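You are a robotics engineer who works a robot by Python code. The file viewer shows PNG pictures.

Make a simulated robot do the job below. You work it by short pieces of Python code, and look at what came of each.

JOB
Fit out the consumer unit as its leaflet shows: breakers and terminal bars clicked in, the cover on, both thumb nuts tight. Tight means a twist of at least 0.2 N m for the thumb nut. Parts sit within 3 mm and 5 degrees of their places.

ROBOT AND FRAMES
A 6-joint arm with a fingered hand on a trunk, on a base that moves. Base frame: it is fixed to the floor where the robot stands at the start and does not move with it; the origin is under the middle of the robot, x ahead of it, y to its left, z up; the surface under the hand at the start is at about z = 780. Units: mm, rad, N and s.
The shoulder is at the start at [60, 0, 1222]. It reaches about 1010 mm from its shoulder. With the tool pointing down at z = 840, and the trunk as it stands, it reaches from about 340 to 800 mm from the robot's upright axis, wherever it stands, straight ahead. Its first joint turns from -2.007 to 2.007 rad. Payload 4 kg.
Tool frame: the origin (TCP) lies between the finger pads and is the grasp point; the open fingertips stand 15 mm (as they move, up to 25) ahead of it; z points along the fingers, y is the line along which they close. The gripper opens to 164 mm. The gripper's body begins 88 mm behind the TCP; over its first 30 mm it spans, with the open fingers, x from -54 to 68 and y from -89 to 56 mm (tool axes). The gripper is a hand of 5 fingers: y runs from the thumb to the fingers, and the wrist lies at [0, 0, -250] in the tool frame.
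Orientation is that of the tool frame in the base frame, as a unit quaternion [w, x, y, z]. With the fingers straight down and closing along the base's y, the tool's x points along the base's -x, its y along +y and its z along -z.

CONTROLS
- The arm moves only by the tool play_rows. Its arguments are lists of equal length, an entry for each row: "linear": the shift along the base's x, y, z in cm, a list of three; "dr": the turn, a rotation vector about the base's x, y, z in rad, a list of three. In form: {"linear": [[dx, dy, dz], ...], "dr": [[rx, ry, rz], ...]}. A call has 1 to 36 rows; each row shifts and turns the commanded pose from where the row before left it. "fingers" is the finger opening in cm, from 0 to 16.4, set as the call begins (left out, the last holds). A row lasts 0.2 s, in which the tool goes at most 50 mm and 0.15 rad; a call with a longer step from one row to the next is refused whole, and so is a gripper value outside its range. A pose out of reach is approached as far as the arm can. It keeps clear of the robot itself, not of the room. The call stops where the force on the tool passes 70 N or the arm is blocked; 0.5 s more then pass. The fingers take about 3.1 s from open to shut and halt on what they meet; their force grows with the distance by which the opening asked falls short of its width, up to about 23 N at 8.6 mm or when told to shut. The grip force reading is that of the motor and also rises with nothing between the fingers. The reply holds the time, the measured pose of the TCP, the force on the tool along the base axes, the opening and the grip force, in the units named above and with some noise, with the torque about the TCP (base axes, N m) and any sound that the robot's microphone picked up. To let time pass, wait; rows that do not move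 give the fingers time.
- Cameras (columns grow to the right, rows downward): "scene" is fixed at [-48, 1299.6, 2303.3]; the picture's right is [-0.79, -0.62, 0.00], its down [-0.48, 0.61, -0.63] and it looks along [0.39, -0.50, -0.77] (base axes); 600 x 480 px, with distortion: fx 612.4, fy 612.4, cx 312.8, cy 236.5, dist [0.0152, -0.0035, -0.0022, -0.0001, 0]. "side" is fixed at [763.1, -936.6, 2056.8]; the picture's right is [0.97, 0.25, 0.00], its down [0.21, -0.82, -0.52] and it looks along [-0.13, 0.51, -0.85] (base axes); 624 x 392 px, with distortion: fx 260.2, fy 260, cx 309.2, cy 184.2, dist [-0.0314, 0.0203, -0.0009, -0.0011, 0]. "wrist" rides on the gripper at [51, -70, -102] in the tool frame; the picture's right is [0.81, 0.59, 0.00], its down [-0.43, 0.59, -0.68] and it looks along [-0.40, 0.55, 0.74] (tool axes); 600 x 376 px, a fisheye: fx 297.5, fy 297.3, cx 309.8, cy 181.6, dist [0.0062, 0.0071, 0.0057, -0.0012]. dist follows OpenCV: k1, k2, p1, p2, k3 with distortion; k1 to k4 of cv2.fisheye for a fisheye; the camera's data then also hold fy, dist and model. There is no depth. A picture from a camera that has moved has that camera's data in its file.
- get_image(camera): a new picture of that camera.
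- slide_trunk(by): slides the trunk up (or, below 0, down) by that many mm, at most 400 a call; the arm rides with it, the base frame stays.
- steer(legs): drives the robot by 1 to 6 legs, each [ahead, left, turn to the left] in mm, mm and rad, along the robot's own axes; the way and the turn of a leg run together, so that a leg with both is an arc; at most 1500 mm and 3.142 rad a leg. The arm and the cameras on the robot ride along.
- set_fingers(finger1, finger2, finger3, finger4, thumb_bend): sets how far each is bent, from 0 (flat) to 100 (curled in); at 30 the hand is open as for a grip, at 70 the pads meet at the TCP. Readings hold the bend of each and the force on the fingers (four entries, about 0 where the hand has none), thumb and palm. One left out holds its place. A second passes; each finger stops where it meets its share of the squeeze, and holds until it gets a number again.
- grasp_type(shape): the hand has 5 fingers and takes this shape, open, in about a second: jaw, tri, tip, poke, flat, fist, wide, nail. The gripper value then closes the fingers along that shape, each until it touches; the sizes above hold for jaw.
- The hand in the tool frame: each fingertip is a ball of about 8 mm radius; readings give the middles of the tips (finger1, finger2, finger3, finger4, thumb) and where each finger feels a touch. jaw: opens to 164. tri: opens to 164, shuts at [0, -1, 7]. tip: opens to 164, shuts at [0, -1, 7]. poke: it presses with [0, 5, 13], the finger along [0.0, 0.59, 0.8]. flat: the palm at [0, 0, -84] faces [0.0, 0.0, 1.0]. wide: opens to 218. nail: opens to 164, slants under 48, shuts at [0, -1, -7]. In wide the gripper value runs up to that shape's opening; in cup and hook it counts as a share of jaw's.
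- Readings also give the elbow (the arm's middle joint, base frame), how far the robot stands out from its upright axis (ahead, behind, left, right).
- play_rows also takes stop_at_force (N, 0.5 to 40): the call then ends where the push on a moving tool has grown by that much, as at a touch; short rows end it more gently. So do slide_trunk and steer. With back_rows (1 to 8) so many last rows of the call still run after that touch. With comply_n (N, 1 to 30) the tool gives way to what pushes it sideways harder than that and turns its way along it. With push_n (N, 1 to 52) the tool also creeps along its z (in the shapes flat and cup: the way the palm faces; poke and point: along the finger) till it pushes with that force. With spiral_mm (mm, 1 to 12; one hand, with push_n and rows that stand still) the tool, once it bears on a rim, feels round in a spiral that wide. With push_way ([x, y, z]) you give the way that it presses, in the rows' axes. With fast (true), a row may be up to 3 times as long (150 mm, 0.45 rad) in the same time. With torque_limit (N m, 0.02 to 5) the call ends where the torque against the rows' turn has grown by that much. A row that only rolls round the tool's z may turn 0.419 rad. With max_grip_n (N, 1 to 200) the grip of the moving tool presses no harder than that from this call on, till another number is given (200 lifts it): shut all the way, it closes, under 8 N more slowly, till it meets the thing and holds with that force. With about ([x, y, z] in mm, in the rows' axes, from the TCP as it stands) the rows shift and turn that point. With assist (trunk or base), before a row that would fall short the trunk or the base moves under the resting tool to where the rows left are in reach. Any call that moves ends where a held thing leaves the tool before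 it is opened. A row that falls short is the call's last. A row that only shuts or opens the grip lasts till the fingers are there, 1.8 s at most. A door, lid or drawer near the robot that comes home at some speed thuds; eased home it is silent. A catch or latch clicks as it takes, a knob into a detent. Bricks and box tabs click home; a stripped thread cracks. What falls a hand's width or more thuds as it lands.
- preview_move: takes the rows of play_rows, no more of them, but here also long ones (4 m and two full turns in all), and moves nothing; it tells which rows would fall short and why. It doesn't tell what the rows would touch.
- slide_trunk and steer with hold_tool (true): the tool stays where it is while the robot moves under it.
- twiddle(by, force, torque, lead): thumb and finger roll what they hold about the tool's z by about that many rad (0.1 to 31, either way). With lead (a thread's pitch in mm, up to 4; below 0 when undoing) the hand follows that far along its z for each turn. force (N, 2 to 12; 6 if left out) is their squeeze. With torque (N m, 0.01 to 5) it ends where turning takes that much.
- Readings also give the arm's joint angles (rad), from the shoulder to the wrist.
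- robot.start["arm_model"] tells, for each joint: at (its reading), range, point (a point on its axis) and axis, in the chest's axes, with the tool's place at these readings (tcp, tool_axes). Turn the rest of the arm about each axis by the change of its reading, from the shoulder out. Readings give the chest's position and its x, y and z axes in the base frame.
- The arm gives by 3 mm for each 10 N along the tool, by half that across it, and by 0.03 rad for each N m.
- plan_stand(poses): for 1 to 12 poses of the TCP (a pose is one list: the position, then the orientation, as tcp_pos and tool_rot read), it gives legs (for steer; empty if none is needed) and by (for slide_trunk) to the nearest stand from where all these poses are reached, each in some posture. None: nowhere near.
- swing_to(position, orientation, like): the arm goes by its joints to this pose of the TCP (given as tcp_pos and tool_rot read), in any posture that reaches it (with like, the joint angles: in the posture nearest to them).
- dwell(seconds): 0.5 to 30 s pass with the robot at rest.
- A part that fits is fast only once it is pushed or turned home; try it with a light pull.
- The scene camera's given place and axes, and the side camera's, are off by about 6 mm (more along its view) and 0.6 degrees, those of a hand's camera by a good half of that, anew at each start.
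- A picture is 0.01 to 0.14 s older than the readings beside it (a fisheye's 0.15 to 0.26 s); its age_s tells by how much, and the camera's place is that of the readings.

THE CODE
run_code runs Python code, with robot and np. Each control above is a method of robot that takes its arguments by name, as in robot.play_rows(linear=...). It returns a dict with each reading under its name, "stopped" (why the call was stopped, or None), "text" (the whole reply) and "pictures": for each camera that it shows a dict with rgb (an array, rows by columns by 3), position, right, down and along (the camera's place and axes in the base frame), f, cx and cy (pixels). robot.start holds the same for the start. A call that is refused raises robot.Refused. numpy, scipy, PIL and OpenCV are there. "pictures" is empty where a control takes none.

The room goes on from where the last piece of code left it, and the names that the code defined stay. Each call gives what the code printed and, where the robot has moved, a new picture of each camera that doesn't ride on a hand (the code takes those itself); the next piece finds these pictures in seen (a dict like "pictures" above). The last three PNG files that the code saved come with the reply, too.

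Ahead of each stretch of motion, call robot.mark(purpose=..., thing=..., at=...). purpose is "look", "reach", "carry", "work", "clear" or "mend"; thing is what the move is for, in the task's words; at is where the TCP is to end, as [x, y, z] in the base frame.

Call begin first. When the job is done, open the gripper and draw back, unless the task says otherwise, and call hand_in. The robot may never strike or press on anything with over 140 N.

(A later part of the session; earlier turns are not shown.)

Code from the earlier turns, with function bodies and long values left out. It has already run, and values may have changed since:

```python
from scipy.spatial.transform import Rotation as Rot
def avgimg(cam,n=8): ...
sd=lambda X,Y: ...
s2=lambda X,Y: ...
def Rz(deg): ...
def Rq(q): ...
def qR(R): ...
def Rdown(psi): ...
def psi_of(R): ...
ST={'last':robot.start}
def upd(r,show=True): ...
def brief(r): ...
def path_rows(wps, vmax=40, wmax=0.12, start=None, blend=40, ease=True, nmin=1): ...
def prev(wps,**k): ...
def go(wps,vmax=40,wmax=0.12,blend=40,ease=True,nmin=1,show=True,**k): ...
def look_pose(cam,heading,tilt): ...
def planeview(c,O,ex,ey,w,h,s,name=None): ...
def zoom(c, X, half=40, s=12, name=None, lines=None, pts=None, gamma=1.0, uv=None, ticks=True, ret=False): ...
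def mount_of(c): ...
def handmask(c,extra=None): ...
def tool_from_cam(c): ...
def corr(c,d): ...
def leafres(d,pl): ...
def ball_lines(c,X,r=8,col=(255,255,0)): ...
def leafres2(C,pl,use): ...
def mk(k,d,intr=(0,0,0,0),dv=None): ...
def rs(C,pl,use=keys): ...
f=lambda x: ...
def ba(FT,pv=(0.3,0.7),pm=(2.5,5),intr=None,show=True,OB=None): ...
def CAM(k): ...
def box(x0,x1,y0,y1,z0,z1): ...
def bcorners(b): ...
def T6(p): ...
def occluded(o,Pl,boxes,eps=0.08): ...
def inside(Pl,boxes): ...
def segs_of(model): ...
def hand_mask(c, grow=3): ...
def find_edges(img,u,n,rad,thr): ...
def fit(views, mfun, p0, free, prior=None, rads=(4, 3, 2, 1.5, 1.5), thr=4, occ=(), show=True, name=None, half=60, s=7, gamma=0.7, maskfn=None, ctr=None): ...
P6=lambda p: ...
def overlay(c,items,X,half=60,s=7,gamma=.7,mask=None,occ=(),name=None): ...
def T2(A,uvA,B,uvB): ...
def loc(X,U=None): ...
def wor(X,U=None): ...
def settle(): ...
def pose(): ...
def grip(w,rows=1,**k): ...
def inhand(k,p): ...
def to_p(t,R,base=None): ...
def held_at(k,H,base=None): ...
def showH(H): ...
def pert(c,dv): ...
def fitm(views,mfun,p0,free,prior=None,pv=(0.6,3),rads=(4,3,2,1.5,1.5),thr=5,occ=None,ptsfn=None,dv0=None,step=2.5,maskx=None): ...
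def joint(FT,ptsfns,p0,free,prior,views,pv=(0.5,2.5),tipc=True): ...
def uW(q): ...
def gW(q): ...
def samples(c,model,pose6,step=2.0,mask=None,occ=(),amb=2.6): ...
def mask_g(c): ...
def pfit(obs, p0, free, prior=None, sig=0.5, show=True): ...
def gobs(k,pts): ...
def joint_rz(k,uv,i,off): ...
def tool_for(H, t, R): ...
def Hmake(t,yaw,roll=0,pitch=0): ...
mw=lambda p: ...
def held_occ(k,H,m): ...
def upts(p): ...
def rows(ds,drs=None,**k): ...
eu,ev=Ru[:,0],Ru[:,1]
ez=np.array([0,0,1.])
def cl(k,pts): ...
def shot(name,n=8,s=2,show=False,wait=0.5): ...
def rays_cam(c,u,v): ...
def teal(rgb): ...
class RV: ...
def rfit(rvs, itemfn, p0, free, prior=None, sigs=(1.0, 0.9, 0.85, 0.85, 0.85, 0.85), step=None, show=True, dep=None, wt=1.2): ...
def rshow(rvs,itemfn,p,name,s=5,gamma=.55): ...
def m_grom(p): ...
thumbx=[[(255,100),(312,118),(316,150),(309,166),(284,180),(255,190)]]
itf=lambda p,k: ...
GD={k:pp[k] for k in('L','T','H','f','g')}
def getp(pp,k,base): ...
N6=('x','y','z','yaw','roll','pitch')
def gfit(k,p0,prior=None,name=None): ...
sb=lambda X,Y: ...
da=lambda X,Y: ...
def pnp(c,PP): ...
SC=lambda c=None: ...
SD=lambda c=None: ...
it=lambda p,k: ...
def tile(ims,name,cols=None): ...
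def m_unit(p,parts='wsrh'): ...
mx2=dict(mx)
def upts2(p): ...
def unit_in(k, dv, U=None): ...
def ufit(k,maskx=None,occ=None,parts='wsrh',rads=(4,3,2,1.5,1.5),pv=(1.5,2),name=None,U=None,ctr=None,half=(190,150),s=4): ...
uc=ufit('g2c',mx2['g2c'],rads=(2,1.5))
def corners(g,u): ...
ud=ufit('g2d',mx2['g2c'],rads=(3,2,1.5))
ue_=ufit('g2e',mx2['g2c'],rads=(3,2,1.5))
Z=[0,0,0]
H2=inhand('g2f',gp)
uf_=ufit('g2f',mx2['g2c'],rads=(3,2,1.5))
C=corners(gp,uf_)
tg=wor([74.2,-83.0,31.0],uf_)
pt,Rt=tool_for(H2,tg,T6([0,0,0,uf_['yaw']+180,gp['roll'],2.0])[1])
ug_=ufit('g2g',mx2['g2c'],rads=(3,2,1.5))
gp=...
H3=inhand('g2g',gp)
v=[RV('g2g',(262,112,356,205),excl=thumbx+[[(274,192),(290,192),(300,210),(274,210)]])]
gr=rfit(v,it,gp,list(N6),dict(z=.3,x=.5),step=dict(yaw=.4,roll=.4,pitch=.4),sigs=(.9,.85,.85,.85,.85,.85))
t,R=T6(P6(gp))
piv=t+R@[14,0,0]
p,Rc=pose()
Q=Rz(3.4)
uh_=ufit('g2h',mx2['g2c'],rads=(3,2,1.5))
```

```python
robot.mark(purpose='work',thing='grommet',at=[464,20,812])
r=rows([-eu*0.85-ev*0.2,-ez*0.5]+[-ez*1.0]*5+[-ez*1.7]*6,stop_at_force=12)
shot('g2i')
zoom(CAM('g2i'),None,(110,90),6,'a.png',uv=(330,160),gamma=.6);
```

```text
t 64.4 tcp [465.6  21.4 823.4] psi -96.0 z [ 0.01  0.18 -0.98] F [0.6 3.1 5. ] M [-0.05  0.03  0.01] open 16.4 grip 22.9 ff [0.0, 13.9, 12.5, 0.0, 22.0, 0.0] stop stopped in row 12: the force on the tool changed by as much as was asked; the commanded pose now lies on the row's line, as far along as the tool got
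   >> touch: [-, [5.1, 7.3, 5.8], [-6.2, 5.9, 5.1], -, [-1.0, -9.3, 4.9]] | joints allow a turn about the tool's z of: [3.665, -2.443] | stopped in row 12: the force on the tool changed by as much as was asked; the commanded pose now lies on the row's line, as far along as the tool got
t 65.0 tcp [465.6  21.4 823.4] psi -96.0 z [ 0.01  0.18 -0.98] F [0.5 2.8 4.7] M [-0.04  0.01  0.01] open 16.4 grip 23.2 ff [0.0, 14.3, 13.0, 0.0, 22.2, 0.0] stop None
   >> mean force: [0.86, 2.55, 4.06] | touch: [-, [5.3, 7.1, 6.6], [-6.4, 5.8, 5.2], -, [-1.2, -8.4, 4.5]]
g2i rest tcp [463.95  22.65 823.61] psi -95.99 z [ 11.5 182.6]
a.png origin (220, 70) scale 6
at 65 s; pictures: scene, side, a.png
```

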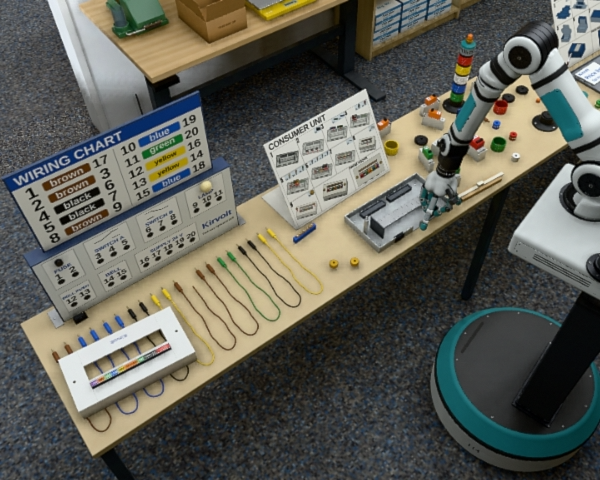

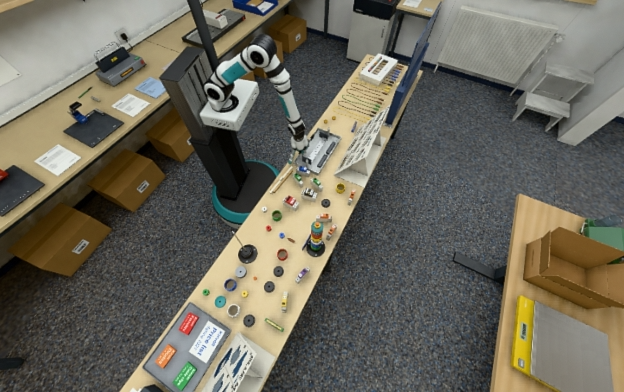

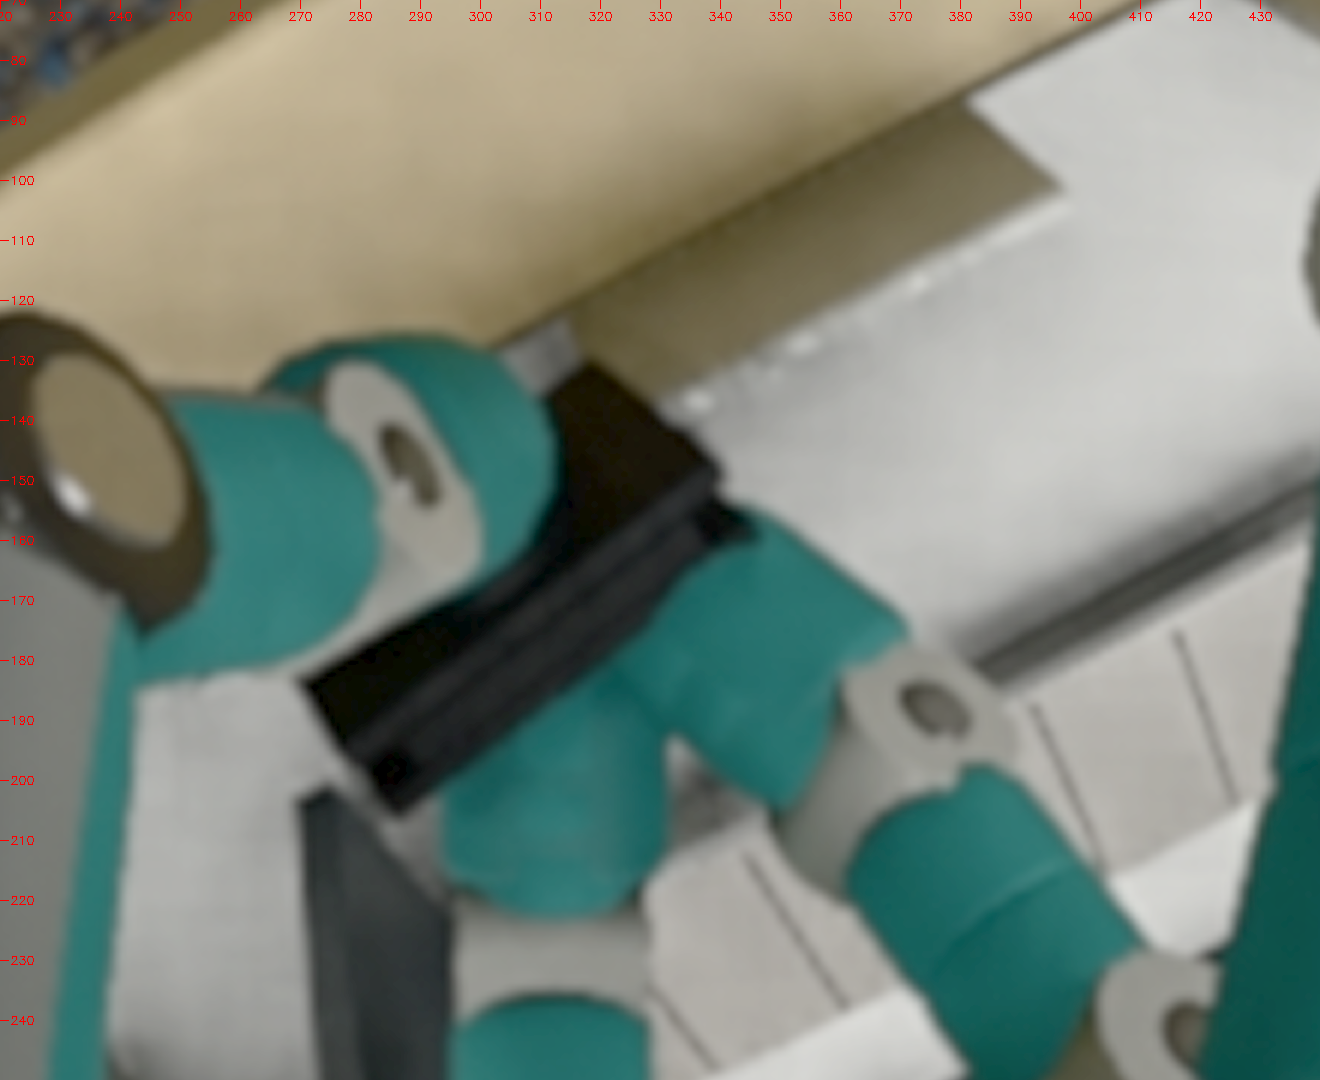

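```python
ui_=ufit('g2i',mx2['g2c'],rads=(3,2,1.5))
def gobs2(k,pts):
    def f(p):
        L,T,H,ff=p['L']/2,p['T']/2,p['H'],p['f']
        Xs={'nbR':(L,T,0),'ntR':(L,T,H),'ftR':(L,-T,H),'ntL':(-L,T,H),'ftL':(-L,-T,H),'fbRi':(L,-T+ff,0)}
        return [(k,Xs[n],uv) for n,uv in pts.items()]
    return f
gp=pfit(gobs2('g2i',dict(nbR=(318.3,129.5),ntR=(339.5,146.5),ftR=(347.3,159.5),ftL=(286,206.7),ntL=(277,195))),dict(held_at('g2i',H3,GD),pitch=15),list(N6),dict(x=1,z=3,yaw=6,roll=3,pitch=10)); H4=inhand('g2i',gp); showH(H4); print(corners(gp,ui_))
v=[RV('g2i',(262,112,356,215),excl=thumbx+[[(262,200),(274,197),(284,208),(290,216),(262,216)]])]
gr=rfit(v,it,gp,list(N6),dict(z=1,x=.7),step=dict(yaw=.4,roll=.4,pitch=.4),sigs=(1.2,1,.9,.85,.85,.85,.85,.85)); showH(inhand('g2i',gr)); print(corners(gr,ui_))
overlay('g2i',[(m_unit(ui_,'ws'),P6(ui_)),(m_grom(GD),P6(gr))],tg+ez*10,(60,60),11,.45,name='a.png');
S3=avgimg('scene',12); D3=avgimg('side',12); tile([zoom(SC(S3),P6(gr)[:3],25,18),zoom(SD(D3),P6(gr)[:3],20,22)],'b.png')
```

```text
n [218] cost 7.0 
    g2i [ 0.49 -0.92 -0.16 -0.26  0.45 -0.93]
pfit x=461.47(0.47) y=17.33(0.27) z=804.59(0.68) yaw=76.89(0.73) roll=3.91(0.86) pitch=15.19(0.83) res [-0.1, -0.0, 0.0, -0.1, -0.1, 0.4, 0.7, -0.1, -0.5, -0.1]
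in hand t [-8.93 -1.77 17.69] rot(deg) [172.24   1.99  25.57]
[[ 62.48 -82.99  20.92]
 [ 89.6  -82.5   28.27]]
rfit [0.2029999941587448] x=460.82(0.05,-0.01) y=17.82(0.03,-0.00) z=805.69(0.04,-0.00) yaw=77.32(0.09,-0.00) roll=3.81(0.14,+0.02) pitch=14.59(0.10,+0.01)
in hand t [-8.32 -2.48 16.69] rot(deg) [172.73   1.98  24.99]
[[ 62.14 -83.85  22.16]
 [ 89.33 -83.15  29.23]]
at 65 s; pictures: a.png, b.png
```

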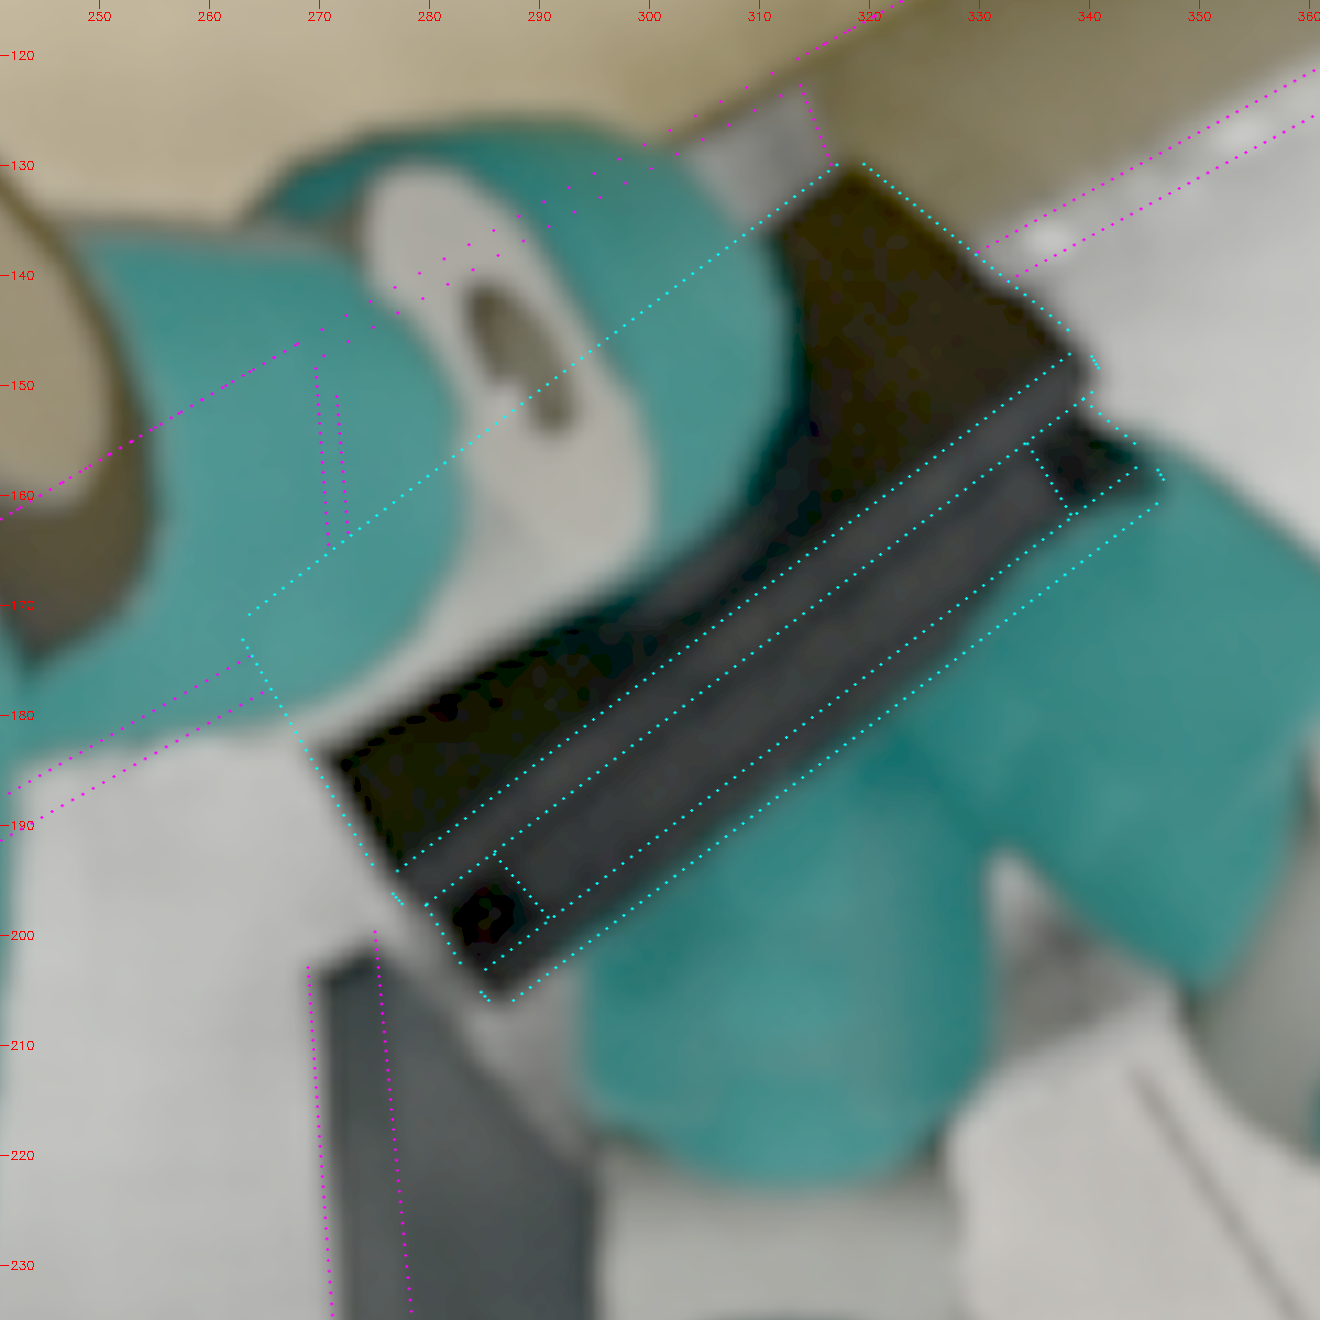

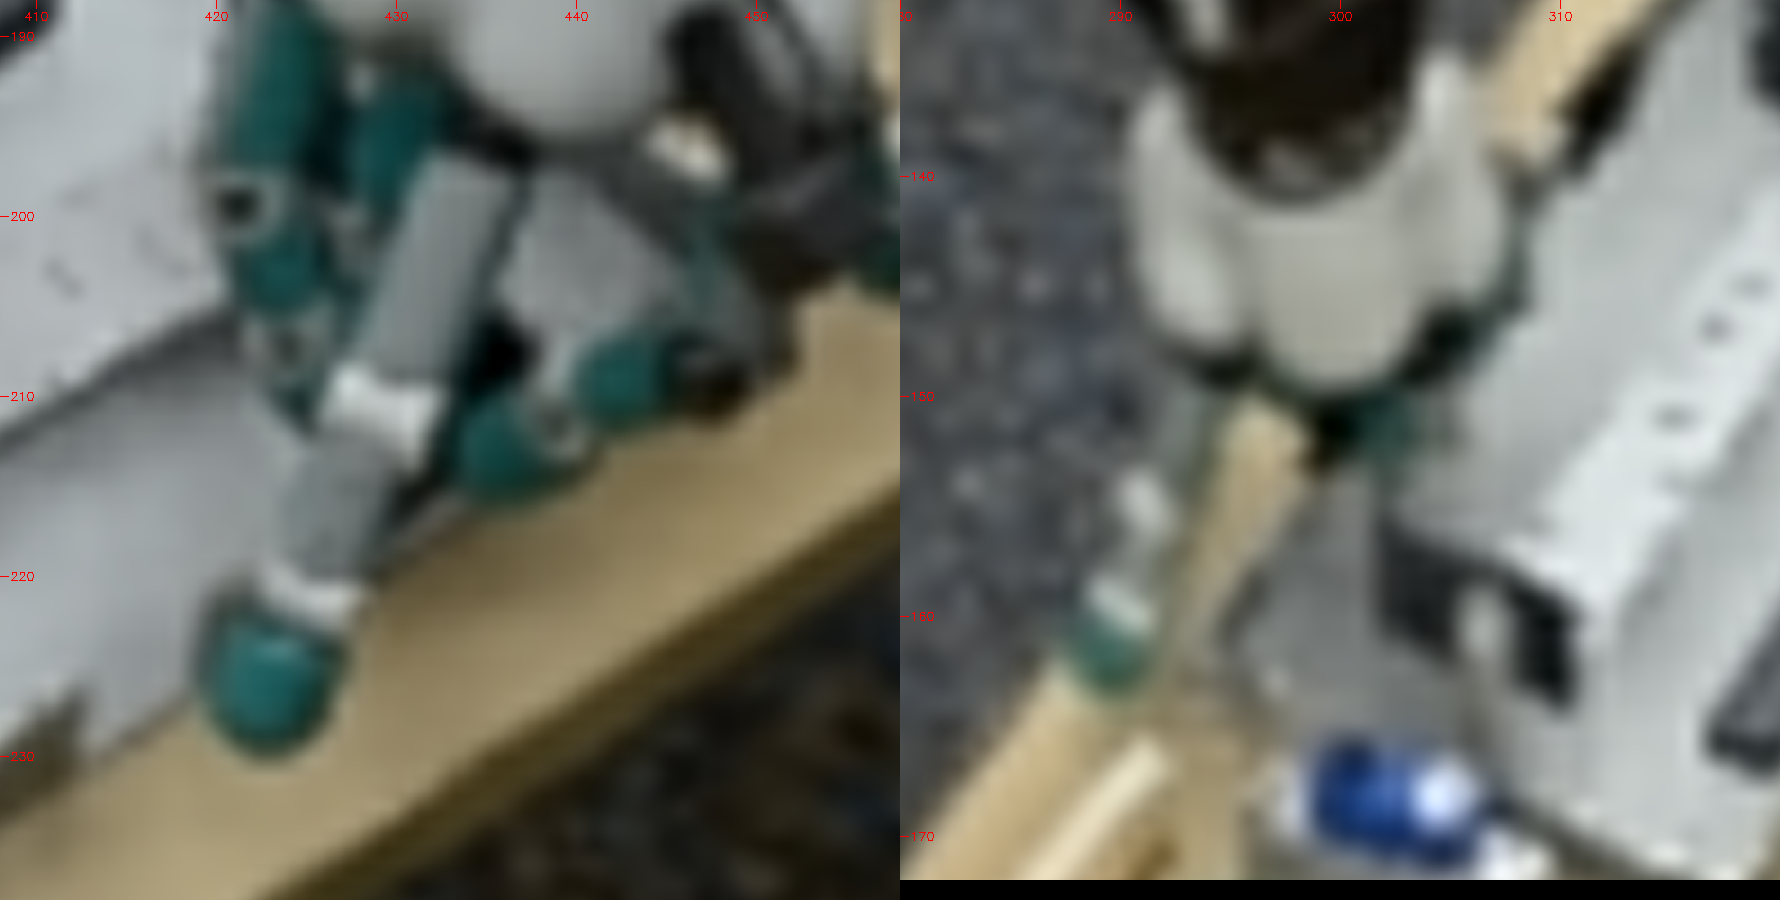

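```python
robot.mark(purpose='mend',thing='grommet',at=[463,20,825])
for k,u in (('g2c',uc),('g2d',ud),('g2e',ue_),('g2f',uf_),('g2g',ug_),('g2h',uh_),('g2i',ui_)): print(k,loc(tool_from_cam(CAM(k))[0],u))
rows([ez*0.6,ez*0.4,Z],fingers=2.4)
gm_=dict(gp); gm_.update(x=(gp['x']+gr['x'])/2,y=(gp['y']+gr['y'])/2,z=(gp['z']+gr['z'])/2,roll=0.0,yaw=76.3)
t,R=T6(P6(gm_)); Hn=Hmake([-1.1,-1.0,22.3],180,0,4.0); pt,Rt=tool_for(Hn,t,R); print(pt,Rt[:,2])
ST.pop('rest',None); p,Rc=tool_from_cam(CAM('g2i')); p=p+ez*1.0
lin,dr=path_rows([(pt,Rt)],vmax=5,wmax=0.09,start=(p,Rc),blend=0)
upd(robot.play_rows(linear=lin,dr=dr))
shot('g2j')
uj_=ufit('g2j',mx2['g2c'],rads=(3,2,1.5))
tl,Rl=T6(P6(ui_)); t2,R2=T6(P6(uj_)); gj=to_p(t2+R2@Rl.T@(t-tl),R2@Rl.T@R,GD)
overlay('g2j',[(m_unit(uj_,'ws'),P6(uj_)),(m_grom(GD),P6(gj))],tg+ez*10,(70,70),9,.5,name='a.png');
```

```text
g2c [ 71.64 -81.16  54.7 ]
g2d [ 73.96 -80.03  49.06]
g2e [ 74.08 -80.82  48.11]
g2f [ 72.61 -81.51  46.26]
g2g [ 72.15 -82.33  50.52]
g2h [ 72.65 -81.08  49.85]
g2i [ 70.29 -81.64  43.61]
t 67.5 tcp [464.7  19.9 822.8] psi -96.0 z [ 0.01  0.18 -0.98] F [-0.4 -0.2 -0.3] M [-0.03  0.01 -0.04] open 23.5 grip 0.0 ff [0.0, 0.0, 0.1, 0.0, 0.0, 0.0] stop None
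   >> joints allow a turn about the tool's z of: [3.665, -2.443]
[463.4   22.59 826.81] [-0.05 -0.19 -0.98]
t 69.1 tcp [463.6  20.6 825.6] psi -103.7 z [-0.04 -0.19 -0.98] F [-1.2  0.4  0. ] M [ 0.   -0.02  0.03] open 23.7 grip 0.1 ff [0.0, 0.1, 0.1, 0.1, 0.0, 0.0] stop None
   >> joints allow a turn about the tool's z of: [2.094, -3.84]
t 69.6 tcp [463.6  20.6 825.4] psi -103.7 z [-0.04 -0.19 -0.98] F [-0.2  0.4 -0.6] M [ 0.   -0.01  0.  ] open 23.7 grip 0.0 ff [0.0, 0.1, 0.0, 0.0, 0.1, 0.0] stop None
   >> mean force: [-0.04, -0.03, -0.01]
g2j rest tcp [463.92  20.64 824.33] psi -103.64 z [ -41.1 -186.1]
n [228] cost 4.8 
    g2j [ 0.57  0.22 -0.13 -0.14 -0.14  0.86]
at 70 s; pictures: scene, side, a.png
```

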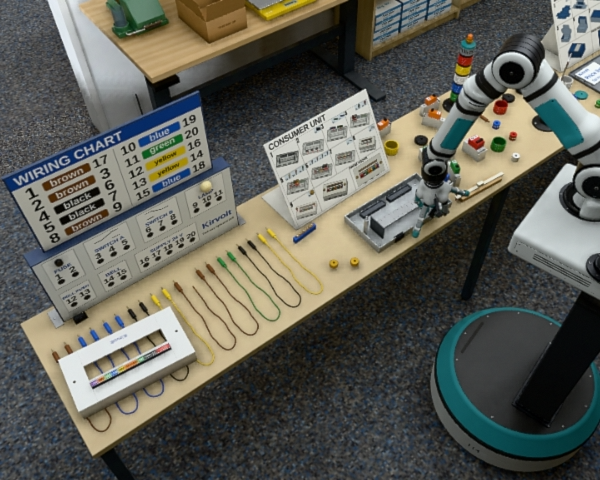

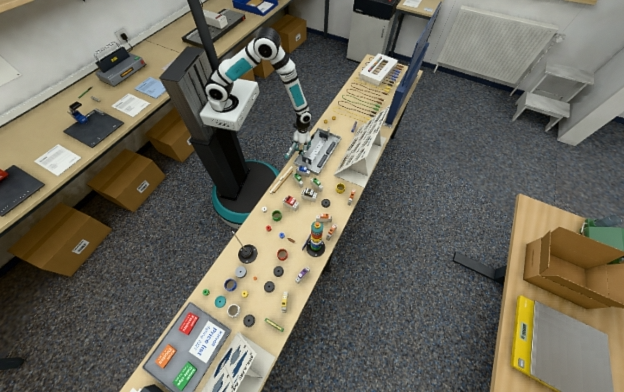

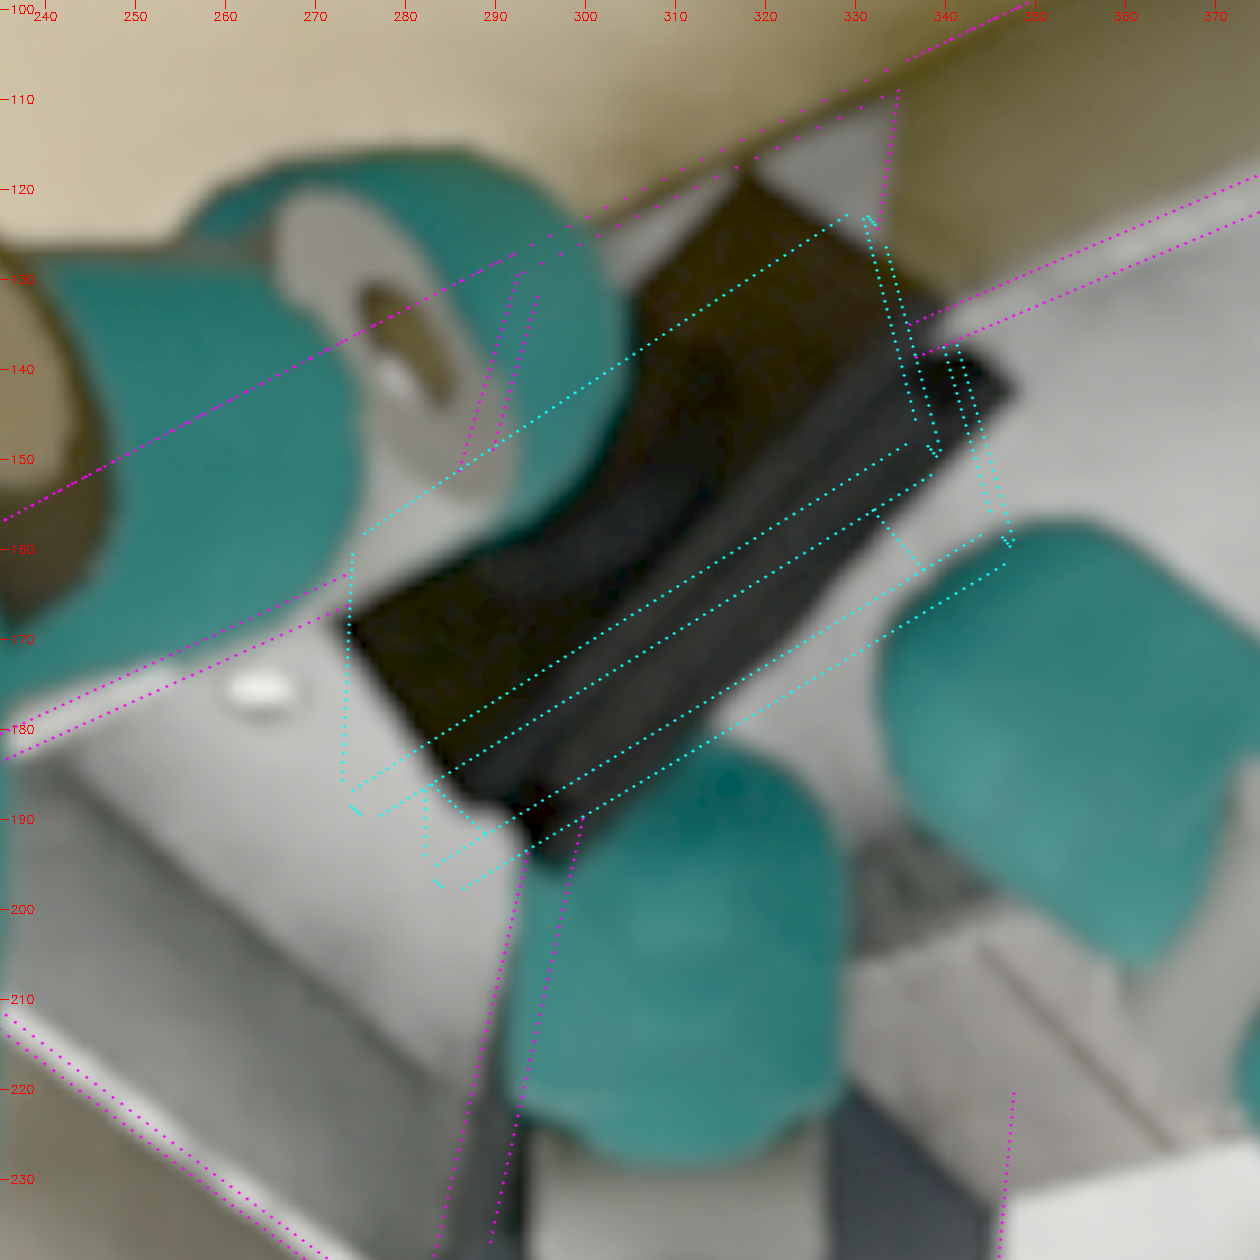

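```python
gp=pfit(gobs2('g2j',dict(nbR=(318,116.5),ntR=(339.5,131.5),ftR=(348.7,142),ftL=(296,196.5),ntL=(285.5,187.5))),dict(gj,pitch=38,z=800),list(N6),dict(x=3,y=5,z=5,yaw=4,roll=4,pitch=15)); print(corners(gp,uj_))
v=[RV('g2j',(262,108,358,205),excl=[[(255,100),(302,116),(309,140),(300,160),(270,172),(255,175)],[(283,196),(296,196),(296,210),(283,210)]])]
gr=rfit(v,it,gp,list(N6),dict(z=1,x=.7),step=dict(yaw=.4,roll=.4,pitch=.4),sigs=(1.2,1,.9,.85,.85,.85,.85,.85)); print(corners(gr,uj_))
overlay('g2j',[(m_unit(uj_,'ws'),P6(uj_)),(m_grom(GD),P6(gp))],tg+ez*10,(70,70),9,.45,name='a.png');
t,R=T6(P6(gp)); print('centre',loc(t+R@[0,0,11.6],uj_),'tool',loc(tool_from_cam(CAM('g2j'))[0],uj_)); print(ST['last']['fingertips'],ST['last']['bend'])
```

```text
pfit x=459.09(0.45) y=11.42(0.49) z=802.29(0.67) yaw=79.73(0.83) roll=7.46(0.92) pitch=36.42(0.90) res [-0.4, -0.0, -0.3, -0.4, 0.5, 0.9, 0.9, 0.0, -0.7, -0.5]
[[ 69.92 -84.54  14.01]
 [ 92.47 -82.97  30.7 ]]
rfit [0.24199999868869781] x=459.53(0.04,+0.04) y=11.73(0.03,+0.00) z=803.27(0.04,+0.02) yaw=81.34(0.07,+0.04) roll=5.56(0.11,-0.11) pitch=36.66(0.07,+0.02)
[[ 69.57 -84.51  14.93]
 [ 92.   -82.31  31.72]]
centre [ 74.28 -82.72  31.6 ] tool [ 71.07 -81.33  44.38]
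[[113.6, -37.3, -10.8], [11.9, 15.7, 7.2], [-11.6, 15.5, 6.6], [-110.8, -35.8, -8.6], [-0.5, -19.7, 5.4]] [0.0, 64.0, 64.0, 0.0, 64.0]
at 70 s; pictures: a.png
```

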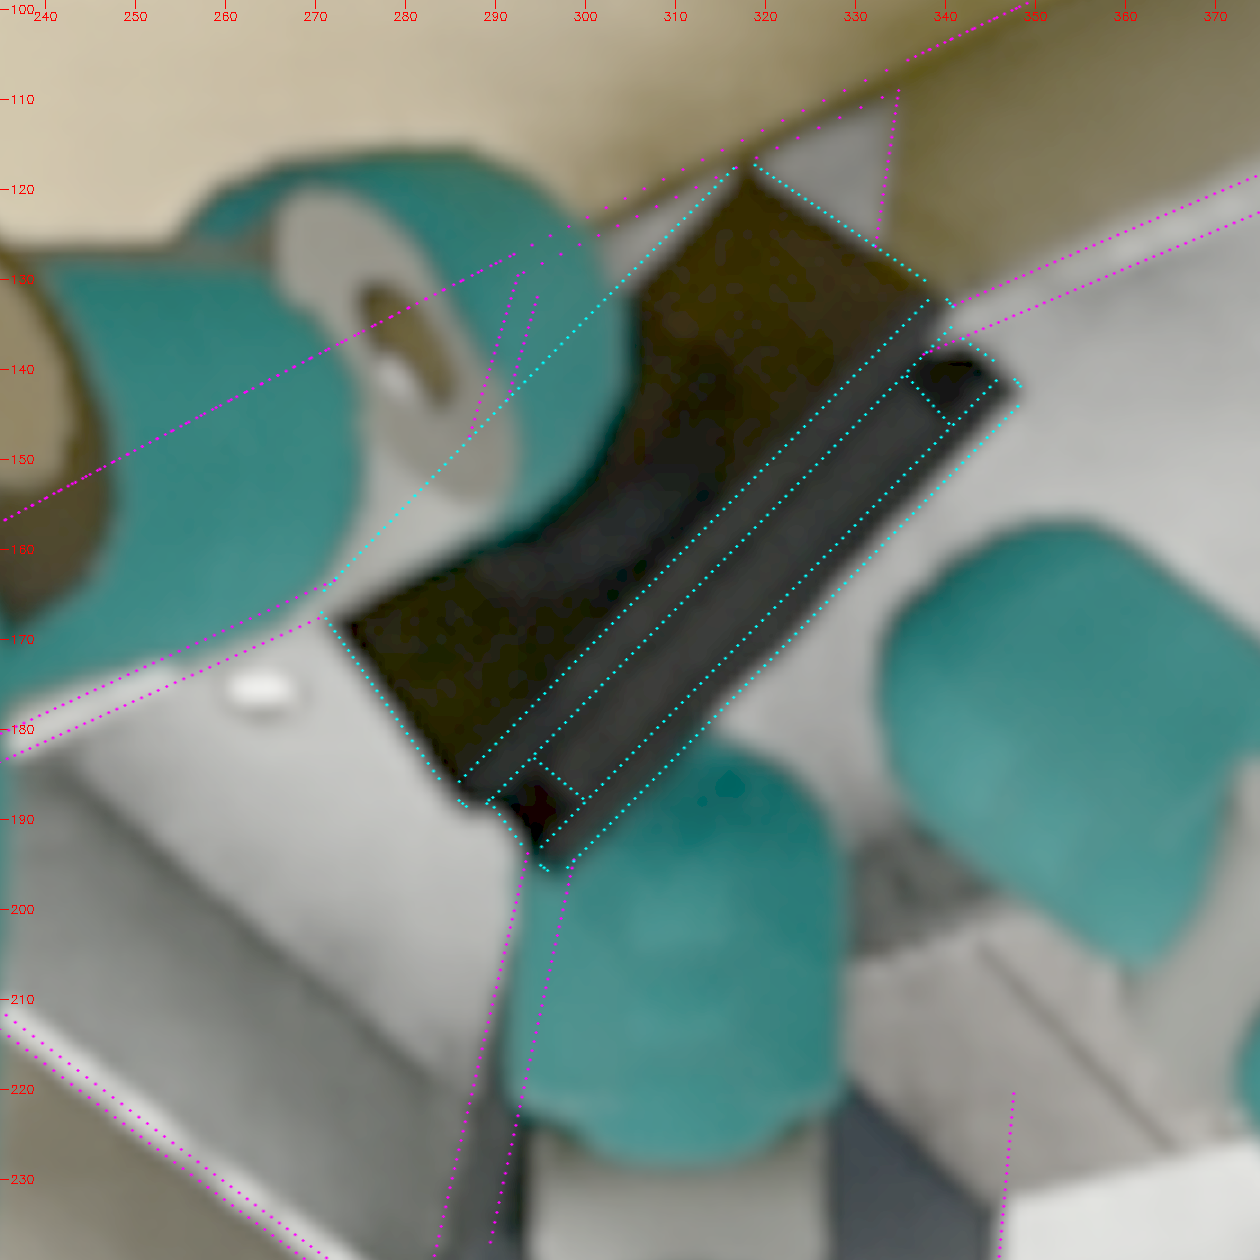

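```python
robot.mark(purpose='mend',thing='grommet',at=[459,18,819])
t,R=T6(P6(gp)); cen=t+R@[0,0,12.8]; lc=loc(cen,uj_); print(lc)
Rt=T6([0,0,0,uj_['yaw']+180,0,18])[1]@Hmake([0,0,0],180)[1].T
ball=wor([lc[0],-82.8,lc[2]],uj_); pt=ball-Rt@[0,3.0,6.0]; print(pt,Rt[:,2],psi_of(Rt))
print('finger1 tip',loc(pt+Rt@[113.6,-37,-10.8],uj_))
go([(pt,Rt)],vmax=3,wmax=0.05,blend=0,ease=False,fingers=2.8)
r=upd(robot.set_fingers(finger1=0,finger2=68,finger3=68,finger4=0,thumb_bend=80)); print(r['fingertips'],r['bend'])
shot('g2k'); print(ST['last']['fingertips'],ST['last']['bend'])
zoom(CAM('g2k'),None,(70,65),9,'a.png',uv=(315,160),gamma=.5);
```

```text
[ 73.56 -82.61  32.56]
[459.44  21.12 818.21] [-0.08 -0.3  -0.95] -104.23680056626064
finger1 tip [ -39.66 -122.81   13.42]
t 70.7 tcp [458.5  21.7 819.5] psi -104.4 z [-0.08 -0.3  -0.95] F [-0.8  0.   0.3] M [-0.03 -0.06  0.01] open 27.9 grip 0.2 ff [0.0, 0.0, 0.1, 0.0, 0.1, 0.0] stop None
   >> joints allow a turn about the tool's z of: [1.92, -4.014]
t 71.8 tcp [457.6  19.9 820.1] psi -104.4 z [-0.08 -0.3  -0.95] F [-2.7  0.2  1.7] M [-0.01 -0.01  0.04] open 104.8 grip 11.2 ff [0.1, 4.9, 5.2, 0.0, 12.3, 0.1] stop None
   >> mean force: [-1.28, -0.15, 1.12] | touch: [-, [8.7, 12.8, 10.1], [-8.1, 12.2, 9.8], -, [-0.6, -3.0, 5.8]]
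[[115.3, -36.7, -12.6], [12.3, 16.8, 10.1], [-11.3, 15.5, 11.7], [-113.6, -37.0, -12.5], [-0.2, -8.7, 4.7]] [0.0, 62.0, 62.0, 0.0, 69.0]
t 72.3 tcp [457.7  19.8 820.1] psi -104.4 z [-0.08 -0.3  -0.95] F [-3.  -1.1  2.7] M [ 0.01 -0.04  0.01] open 104.8 grip 10.8 ff [0.0, 4.9, 5.1, 0.1, 11.7, 0.0] stop None
   >> mean force: [-2.24, -0.21, 2.81] | touch: [-, [9.6, 12.3, 10.4], [-7.0, 12.1, 10.4], -, [-0.5, -2.7, 6.0]]
g2k rest tcp [457.66  19.82 819.38] psi -104.35 z [ -80.8 -303.7]
[[115.3, -36.7, -12.6], [12.3, 16.8, 10.1], [-11.0, 16.9, 10.9], [-113.6, -37.0, -12.5], [-0.2, -8.7, 4.7]] [0.0, 62.0, 62.0, 0.0, 68.0]
a.png origin (245, 95) scale 9
at 72 s; pictures: scene, side, a.png
```

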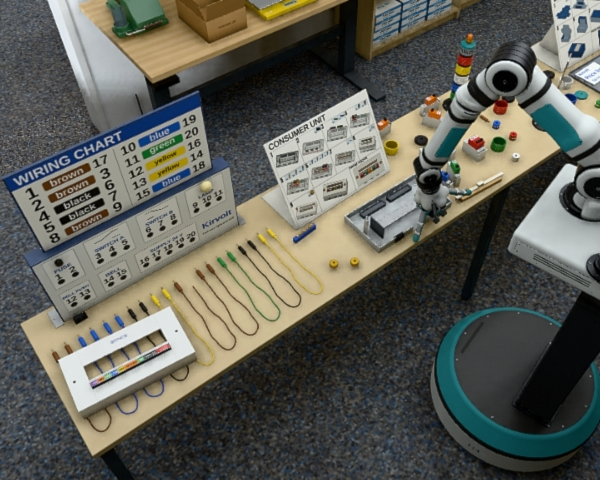

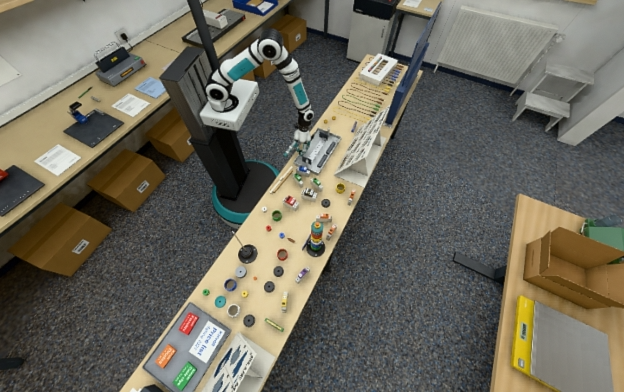

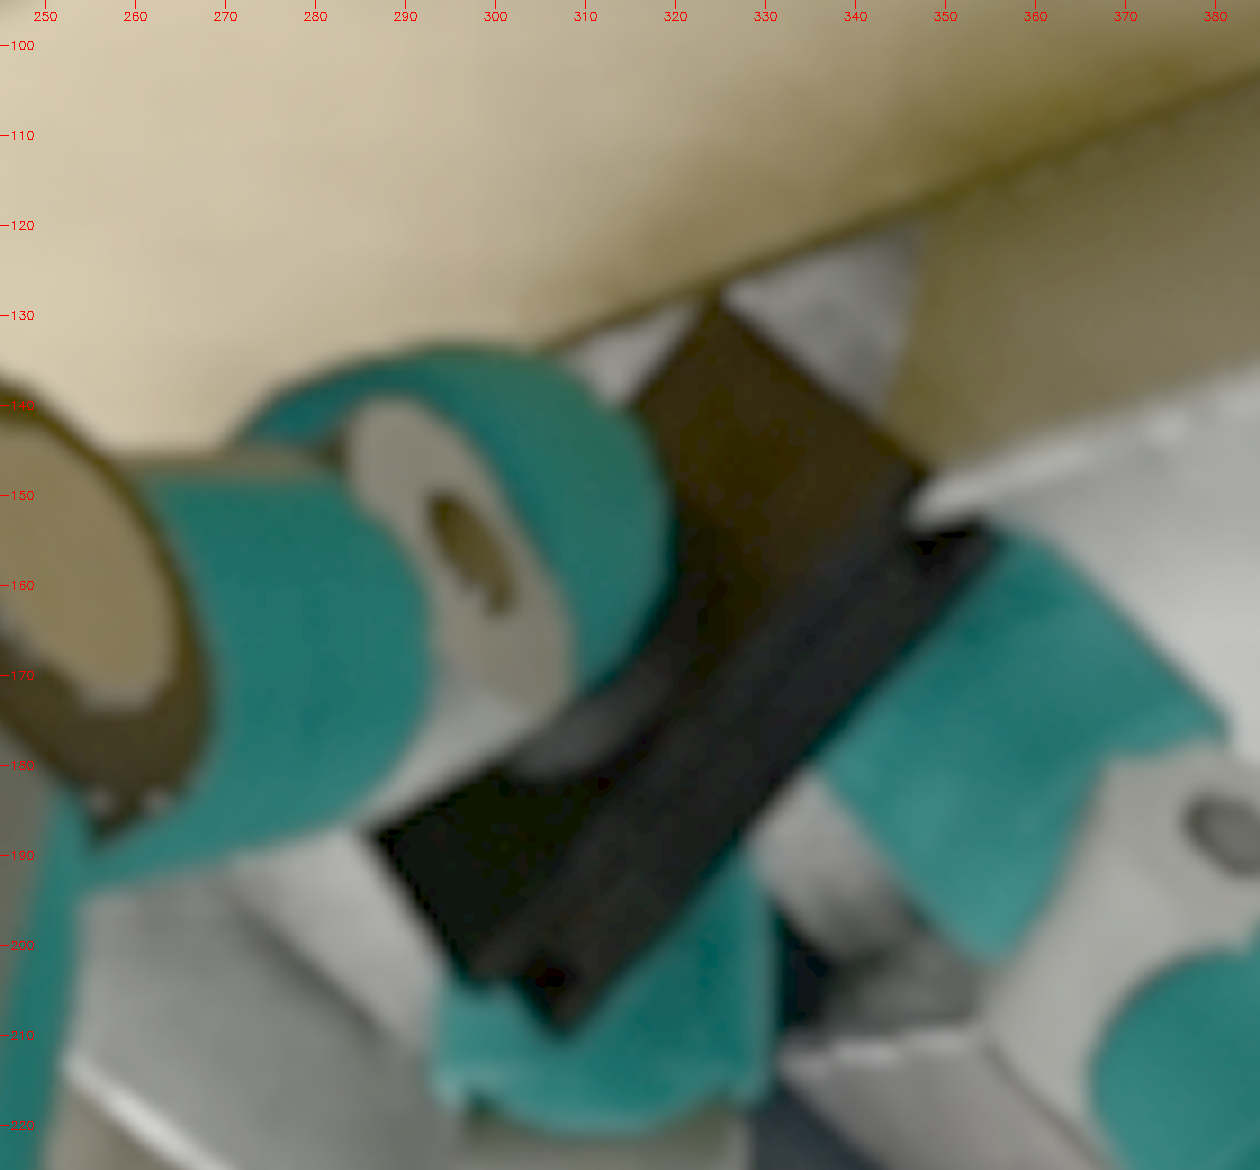

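```python
def shift_poly(P,d): return [[(x+d[0],y+d[1]) for x,y in q] for q in P]
mxk=[[(270,115),(365,115),(365,170),(315,220),(270,215)]]+mx2['g2c'][1:]
uk_=ufit('g2k',mxk,rads=(3,2,1.5))
tl,Rl=T6(P6(uj_)); t2,R2=T6(P6(uk_)); t,R=T6(P6(gp)); g0=to_p(t2+R2@Rl.T@(t-tl),R2@Rl.T@R,GD)
gk=pfit(gobs2('g2k',dict(nbR=(324,126.7),ntR=(348.7,147),ftR=(357.2,155.5),ftL=(307.5,211.7),ntL=(297.3,204))),g0,list(N6),dict(x=1.5,y=2,z=1.5,yaw=5,roll=5,pitch=4)); H5=inhand('g2k',gk); showH(H5); print(corners(gk,uk_))
t,R=T6(P6(gk)); print('near normal in unit frame',(R[:,1]@T6(P6(uk_))[1]))
tg=wor([74.9,-83.1,33.5],uk_); pt,Rt=tool_for(H5,tg,T6([0,0,0,uk_['yaw']+180,0,4.0])[1]); p,Rc=pose(); print(loc(p,uk_),loc(pt,uk_),Rt[:,2],psi_of(Rt))
print('f4',loc(pt+Rt@[-113.6,-37,-12.5],uk_),'f1',loc(pt+Rt@[115,-37,-12.5],uk_))
# low corner along the planned way
lin,dr=path_rows([(p+ez*5+eu*0.5,None),(pt+ez*2,Rt),(pt,Rt)],vmax=4,wmax=0.09,blend=0)
q,Q=p.copy(),Rc.copy()
for l,d in zip(lin,dr):
    q=q+np.array(l)*10; Q=Rot.from_rotvec(d).as_matrix()@Q; g_=to_p(q+Q@H5[0],Q@H5[1]); print(corners(g_,uk_).round(1).ravel(),round(g_['pitch']))
```

```text
n [200] cost 8.0 
    g2k [ 1.33  0.74 -0.22 -0.01 -0.5   0.78]
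pfit x=457.60(0.41) y=8.68(0.52) z=802.99(0.51) yaw=84.48(0.92) roll=17.62(1.01) pitch=42.19(0.97) res [-0.3, 0.2, -0.1, -0.4, 0.7, 0.6, 0.6, -0.7, -0.7, 0.2]
in hand t [-5.11  2.76 18.94] rot(deg) [-172.98   14.41   24.07]
[[ 73.2  -85.45  13.51]
 [ 93.77 -82.28  32.38]]
near normal in unit frame [-0.06 -0.97  0.22]
[ 72.67 -86.55  39.33] [ 76.4  -90.    52.01] [ 0.31  0.28 -0.91] -109.96385499194514
f4 [ 183.15 -130.88   15.1 ] f1 [ -30.24 -126.82   96.98]
[ 73.3 -85.4  15.   93.9 -82.3  33.9] 42
[ 73.7 -85.4  18.1  94.2 -82.3  37. ] 42
[ 72.2 -85.2  19.6  94.1 -82.5  37. ] 38
[ 70.6 -84.9  21.   93.7 -82.7  36.7] 34
[ 68.9 -84.5  22.5  93.3 -82.9  36.4] 30
[ 67.4 -84.2  24.2  92.8 -83.   36.2] 25
[ 65.8 -84.   26.1  92.1 -83.1  36.1] 21
[ 64.4 -83.7  28.2  91.4 -83.1  36. ] 16
[ 63.  -83.5  30.4  90.5 -83.1  36.1] 12
[ 61.7 -83.2  32.7  89.6 -83.1  36.3] 7
[ 60.9 -83.1  34.   88.9 -83.1  36. ] 4
[ 60.9 -83.1  32.5  88.9 -83.1  34.5] 4
at 72 s; pictures: none, as the robot has not moved
```

```python
upd(robot.play_rows(linear=lin,dr=dr))
shot('g2l'); print(ST['last']['fingertips'],ST['last']['bend'])
ul_=ufit('g2l',mxk,rads=(4,3,2,1.5),name='b.png',half=(220,170),s=4)
overlay('g2l',[(m_unit(ul_,'ws'),P6(ul_)),(m_grom(GD),P6(held_at('g2l',H5)))],tg+ez*10,(70,65),9,.5,name='a.png');
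```

```text
t 74.3 tcp [456.5  18.  829.9] psi -106.4 z [ 0.13  0.01 -0.99] F [ 0.9  0.8 -0.8] M [0.01 0.01 0.01] open 105.2 grip 11.3 ff [0.0, 5.6, 6.4, 0.0, 10.4, 0.0] stop None
   >> touch: [-, [9.6, 14.0, 10.5], [-9.0, 12.8, 9.8], -, [0.0, -0.6, 6.4]] | out of reach, approached as far as the arm can: row 8 (row 8: the arm can't take that pose from this posture; short by 1.0 mm and 0.07 rad) | joints allow a turn about the tool's z of: [3.316, -3.142]
t 74.8 tcp [456.8  18.2 830. ] psi -106.4 z [ 0.13  0.01 -0.99] F [ 0.   0.  -0.4] M [0. 0. 0.] open 105.2 grip 11.4 ff [0.0, 5.6, 6.2, 0.0, 10.4, 0.1] stop None
   >> mean force: [-0.05, 0.3, -0.14] | touch: [-, [8.5, 13.2, 10.3], [-9.2, 12.8, 9.6], -, [-0.1, -1.0, 6.6]]
g2l rest tcp [456.31  17.98 829.87] psi -106.41 z [132.6  10.1]
[[115.3, -36.7, -12.6], [12.0, 18.1, 12.4], [-11.9, 17.5, 10.6], [-113.6, -37.0, -12.5], [-0.1, -6.1, 3.8]] [0.0, 61.0, 62.0, 0.0, 68.0]
n [266] cost 4.5 
    g2l [ 0.37  1.33 -0.54 -0.57  0.02 -0.34]
at 75 s; pictures: scene, side, b.png, a.png
```

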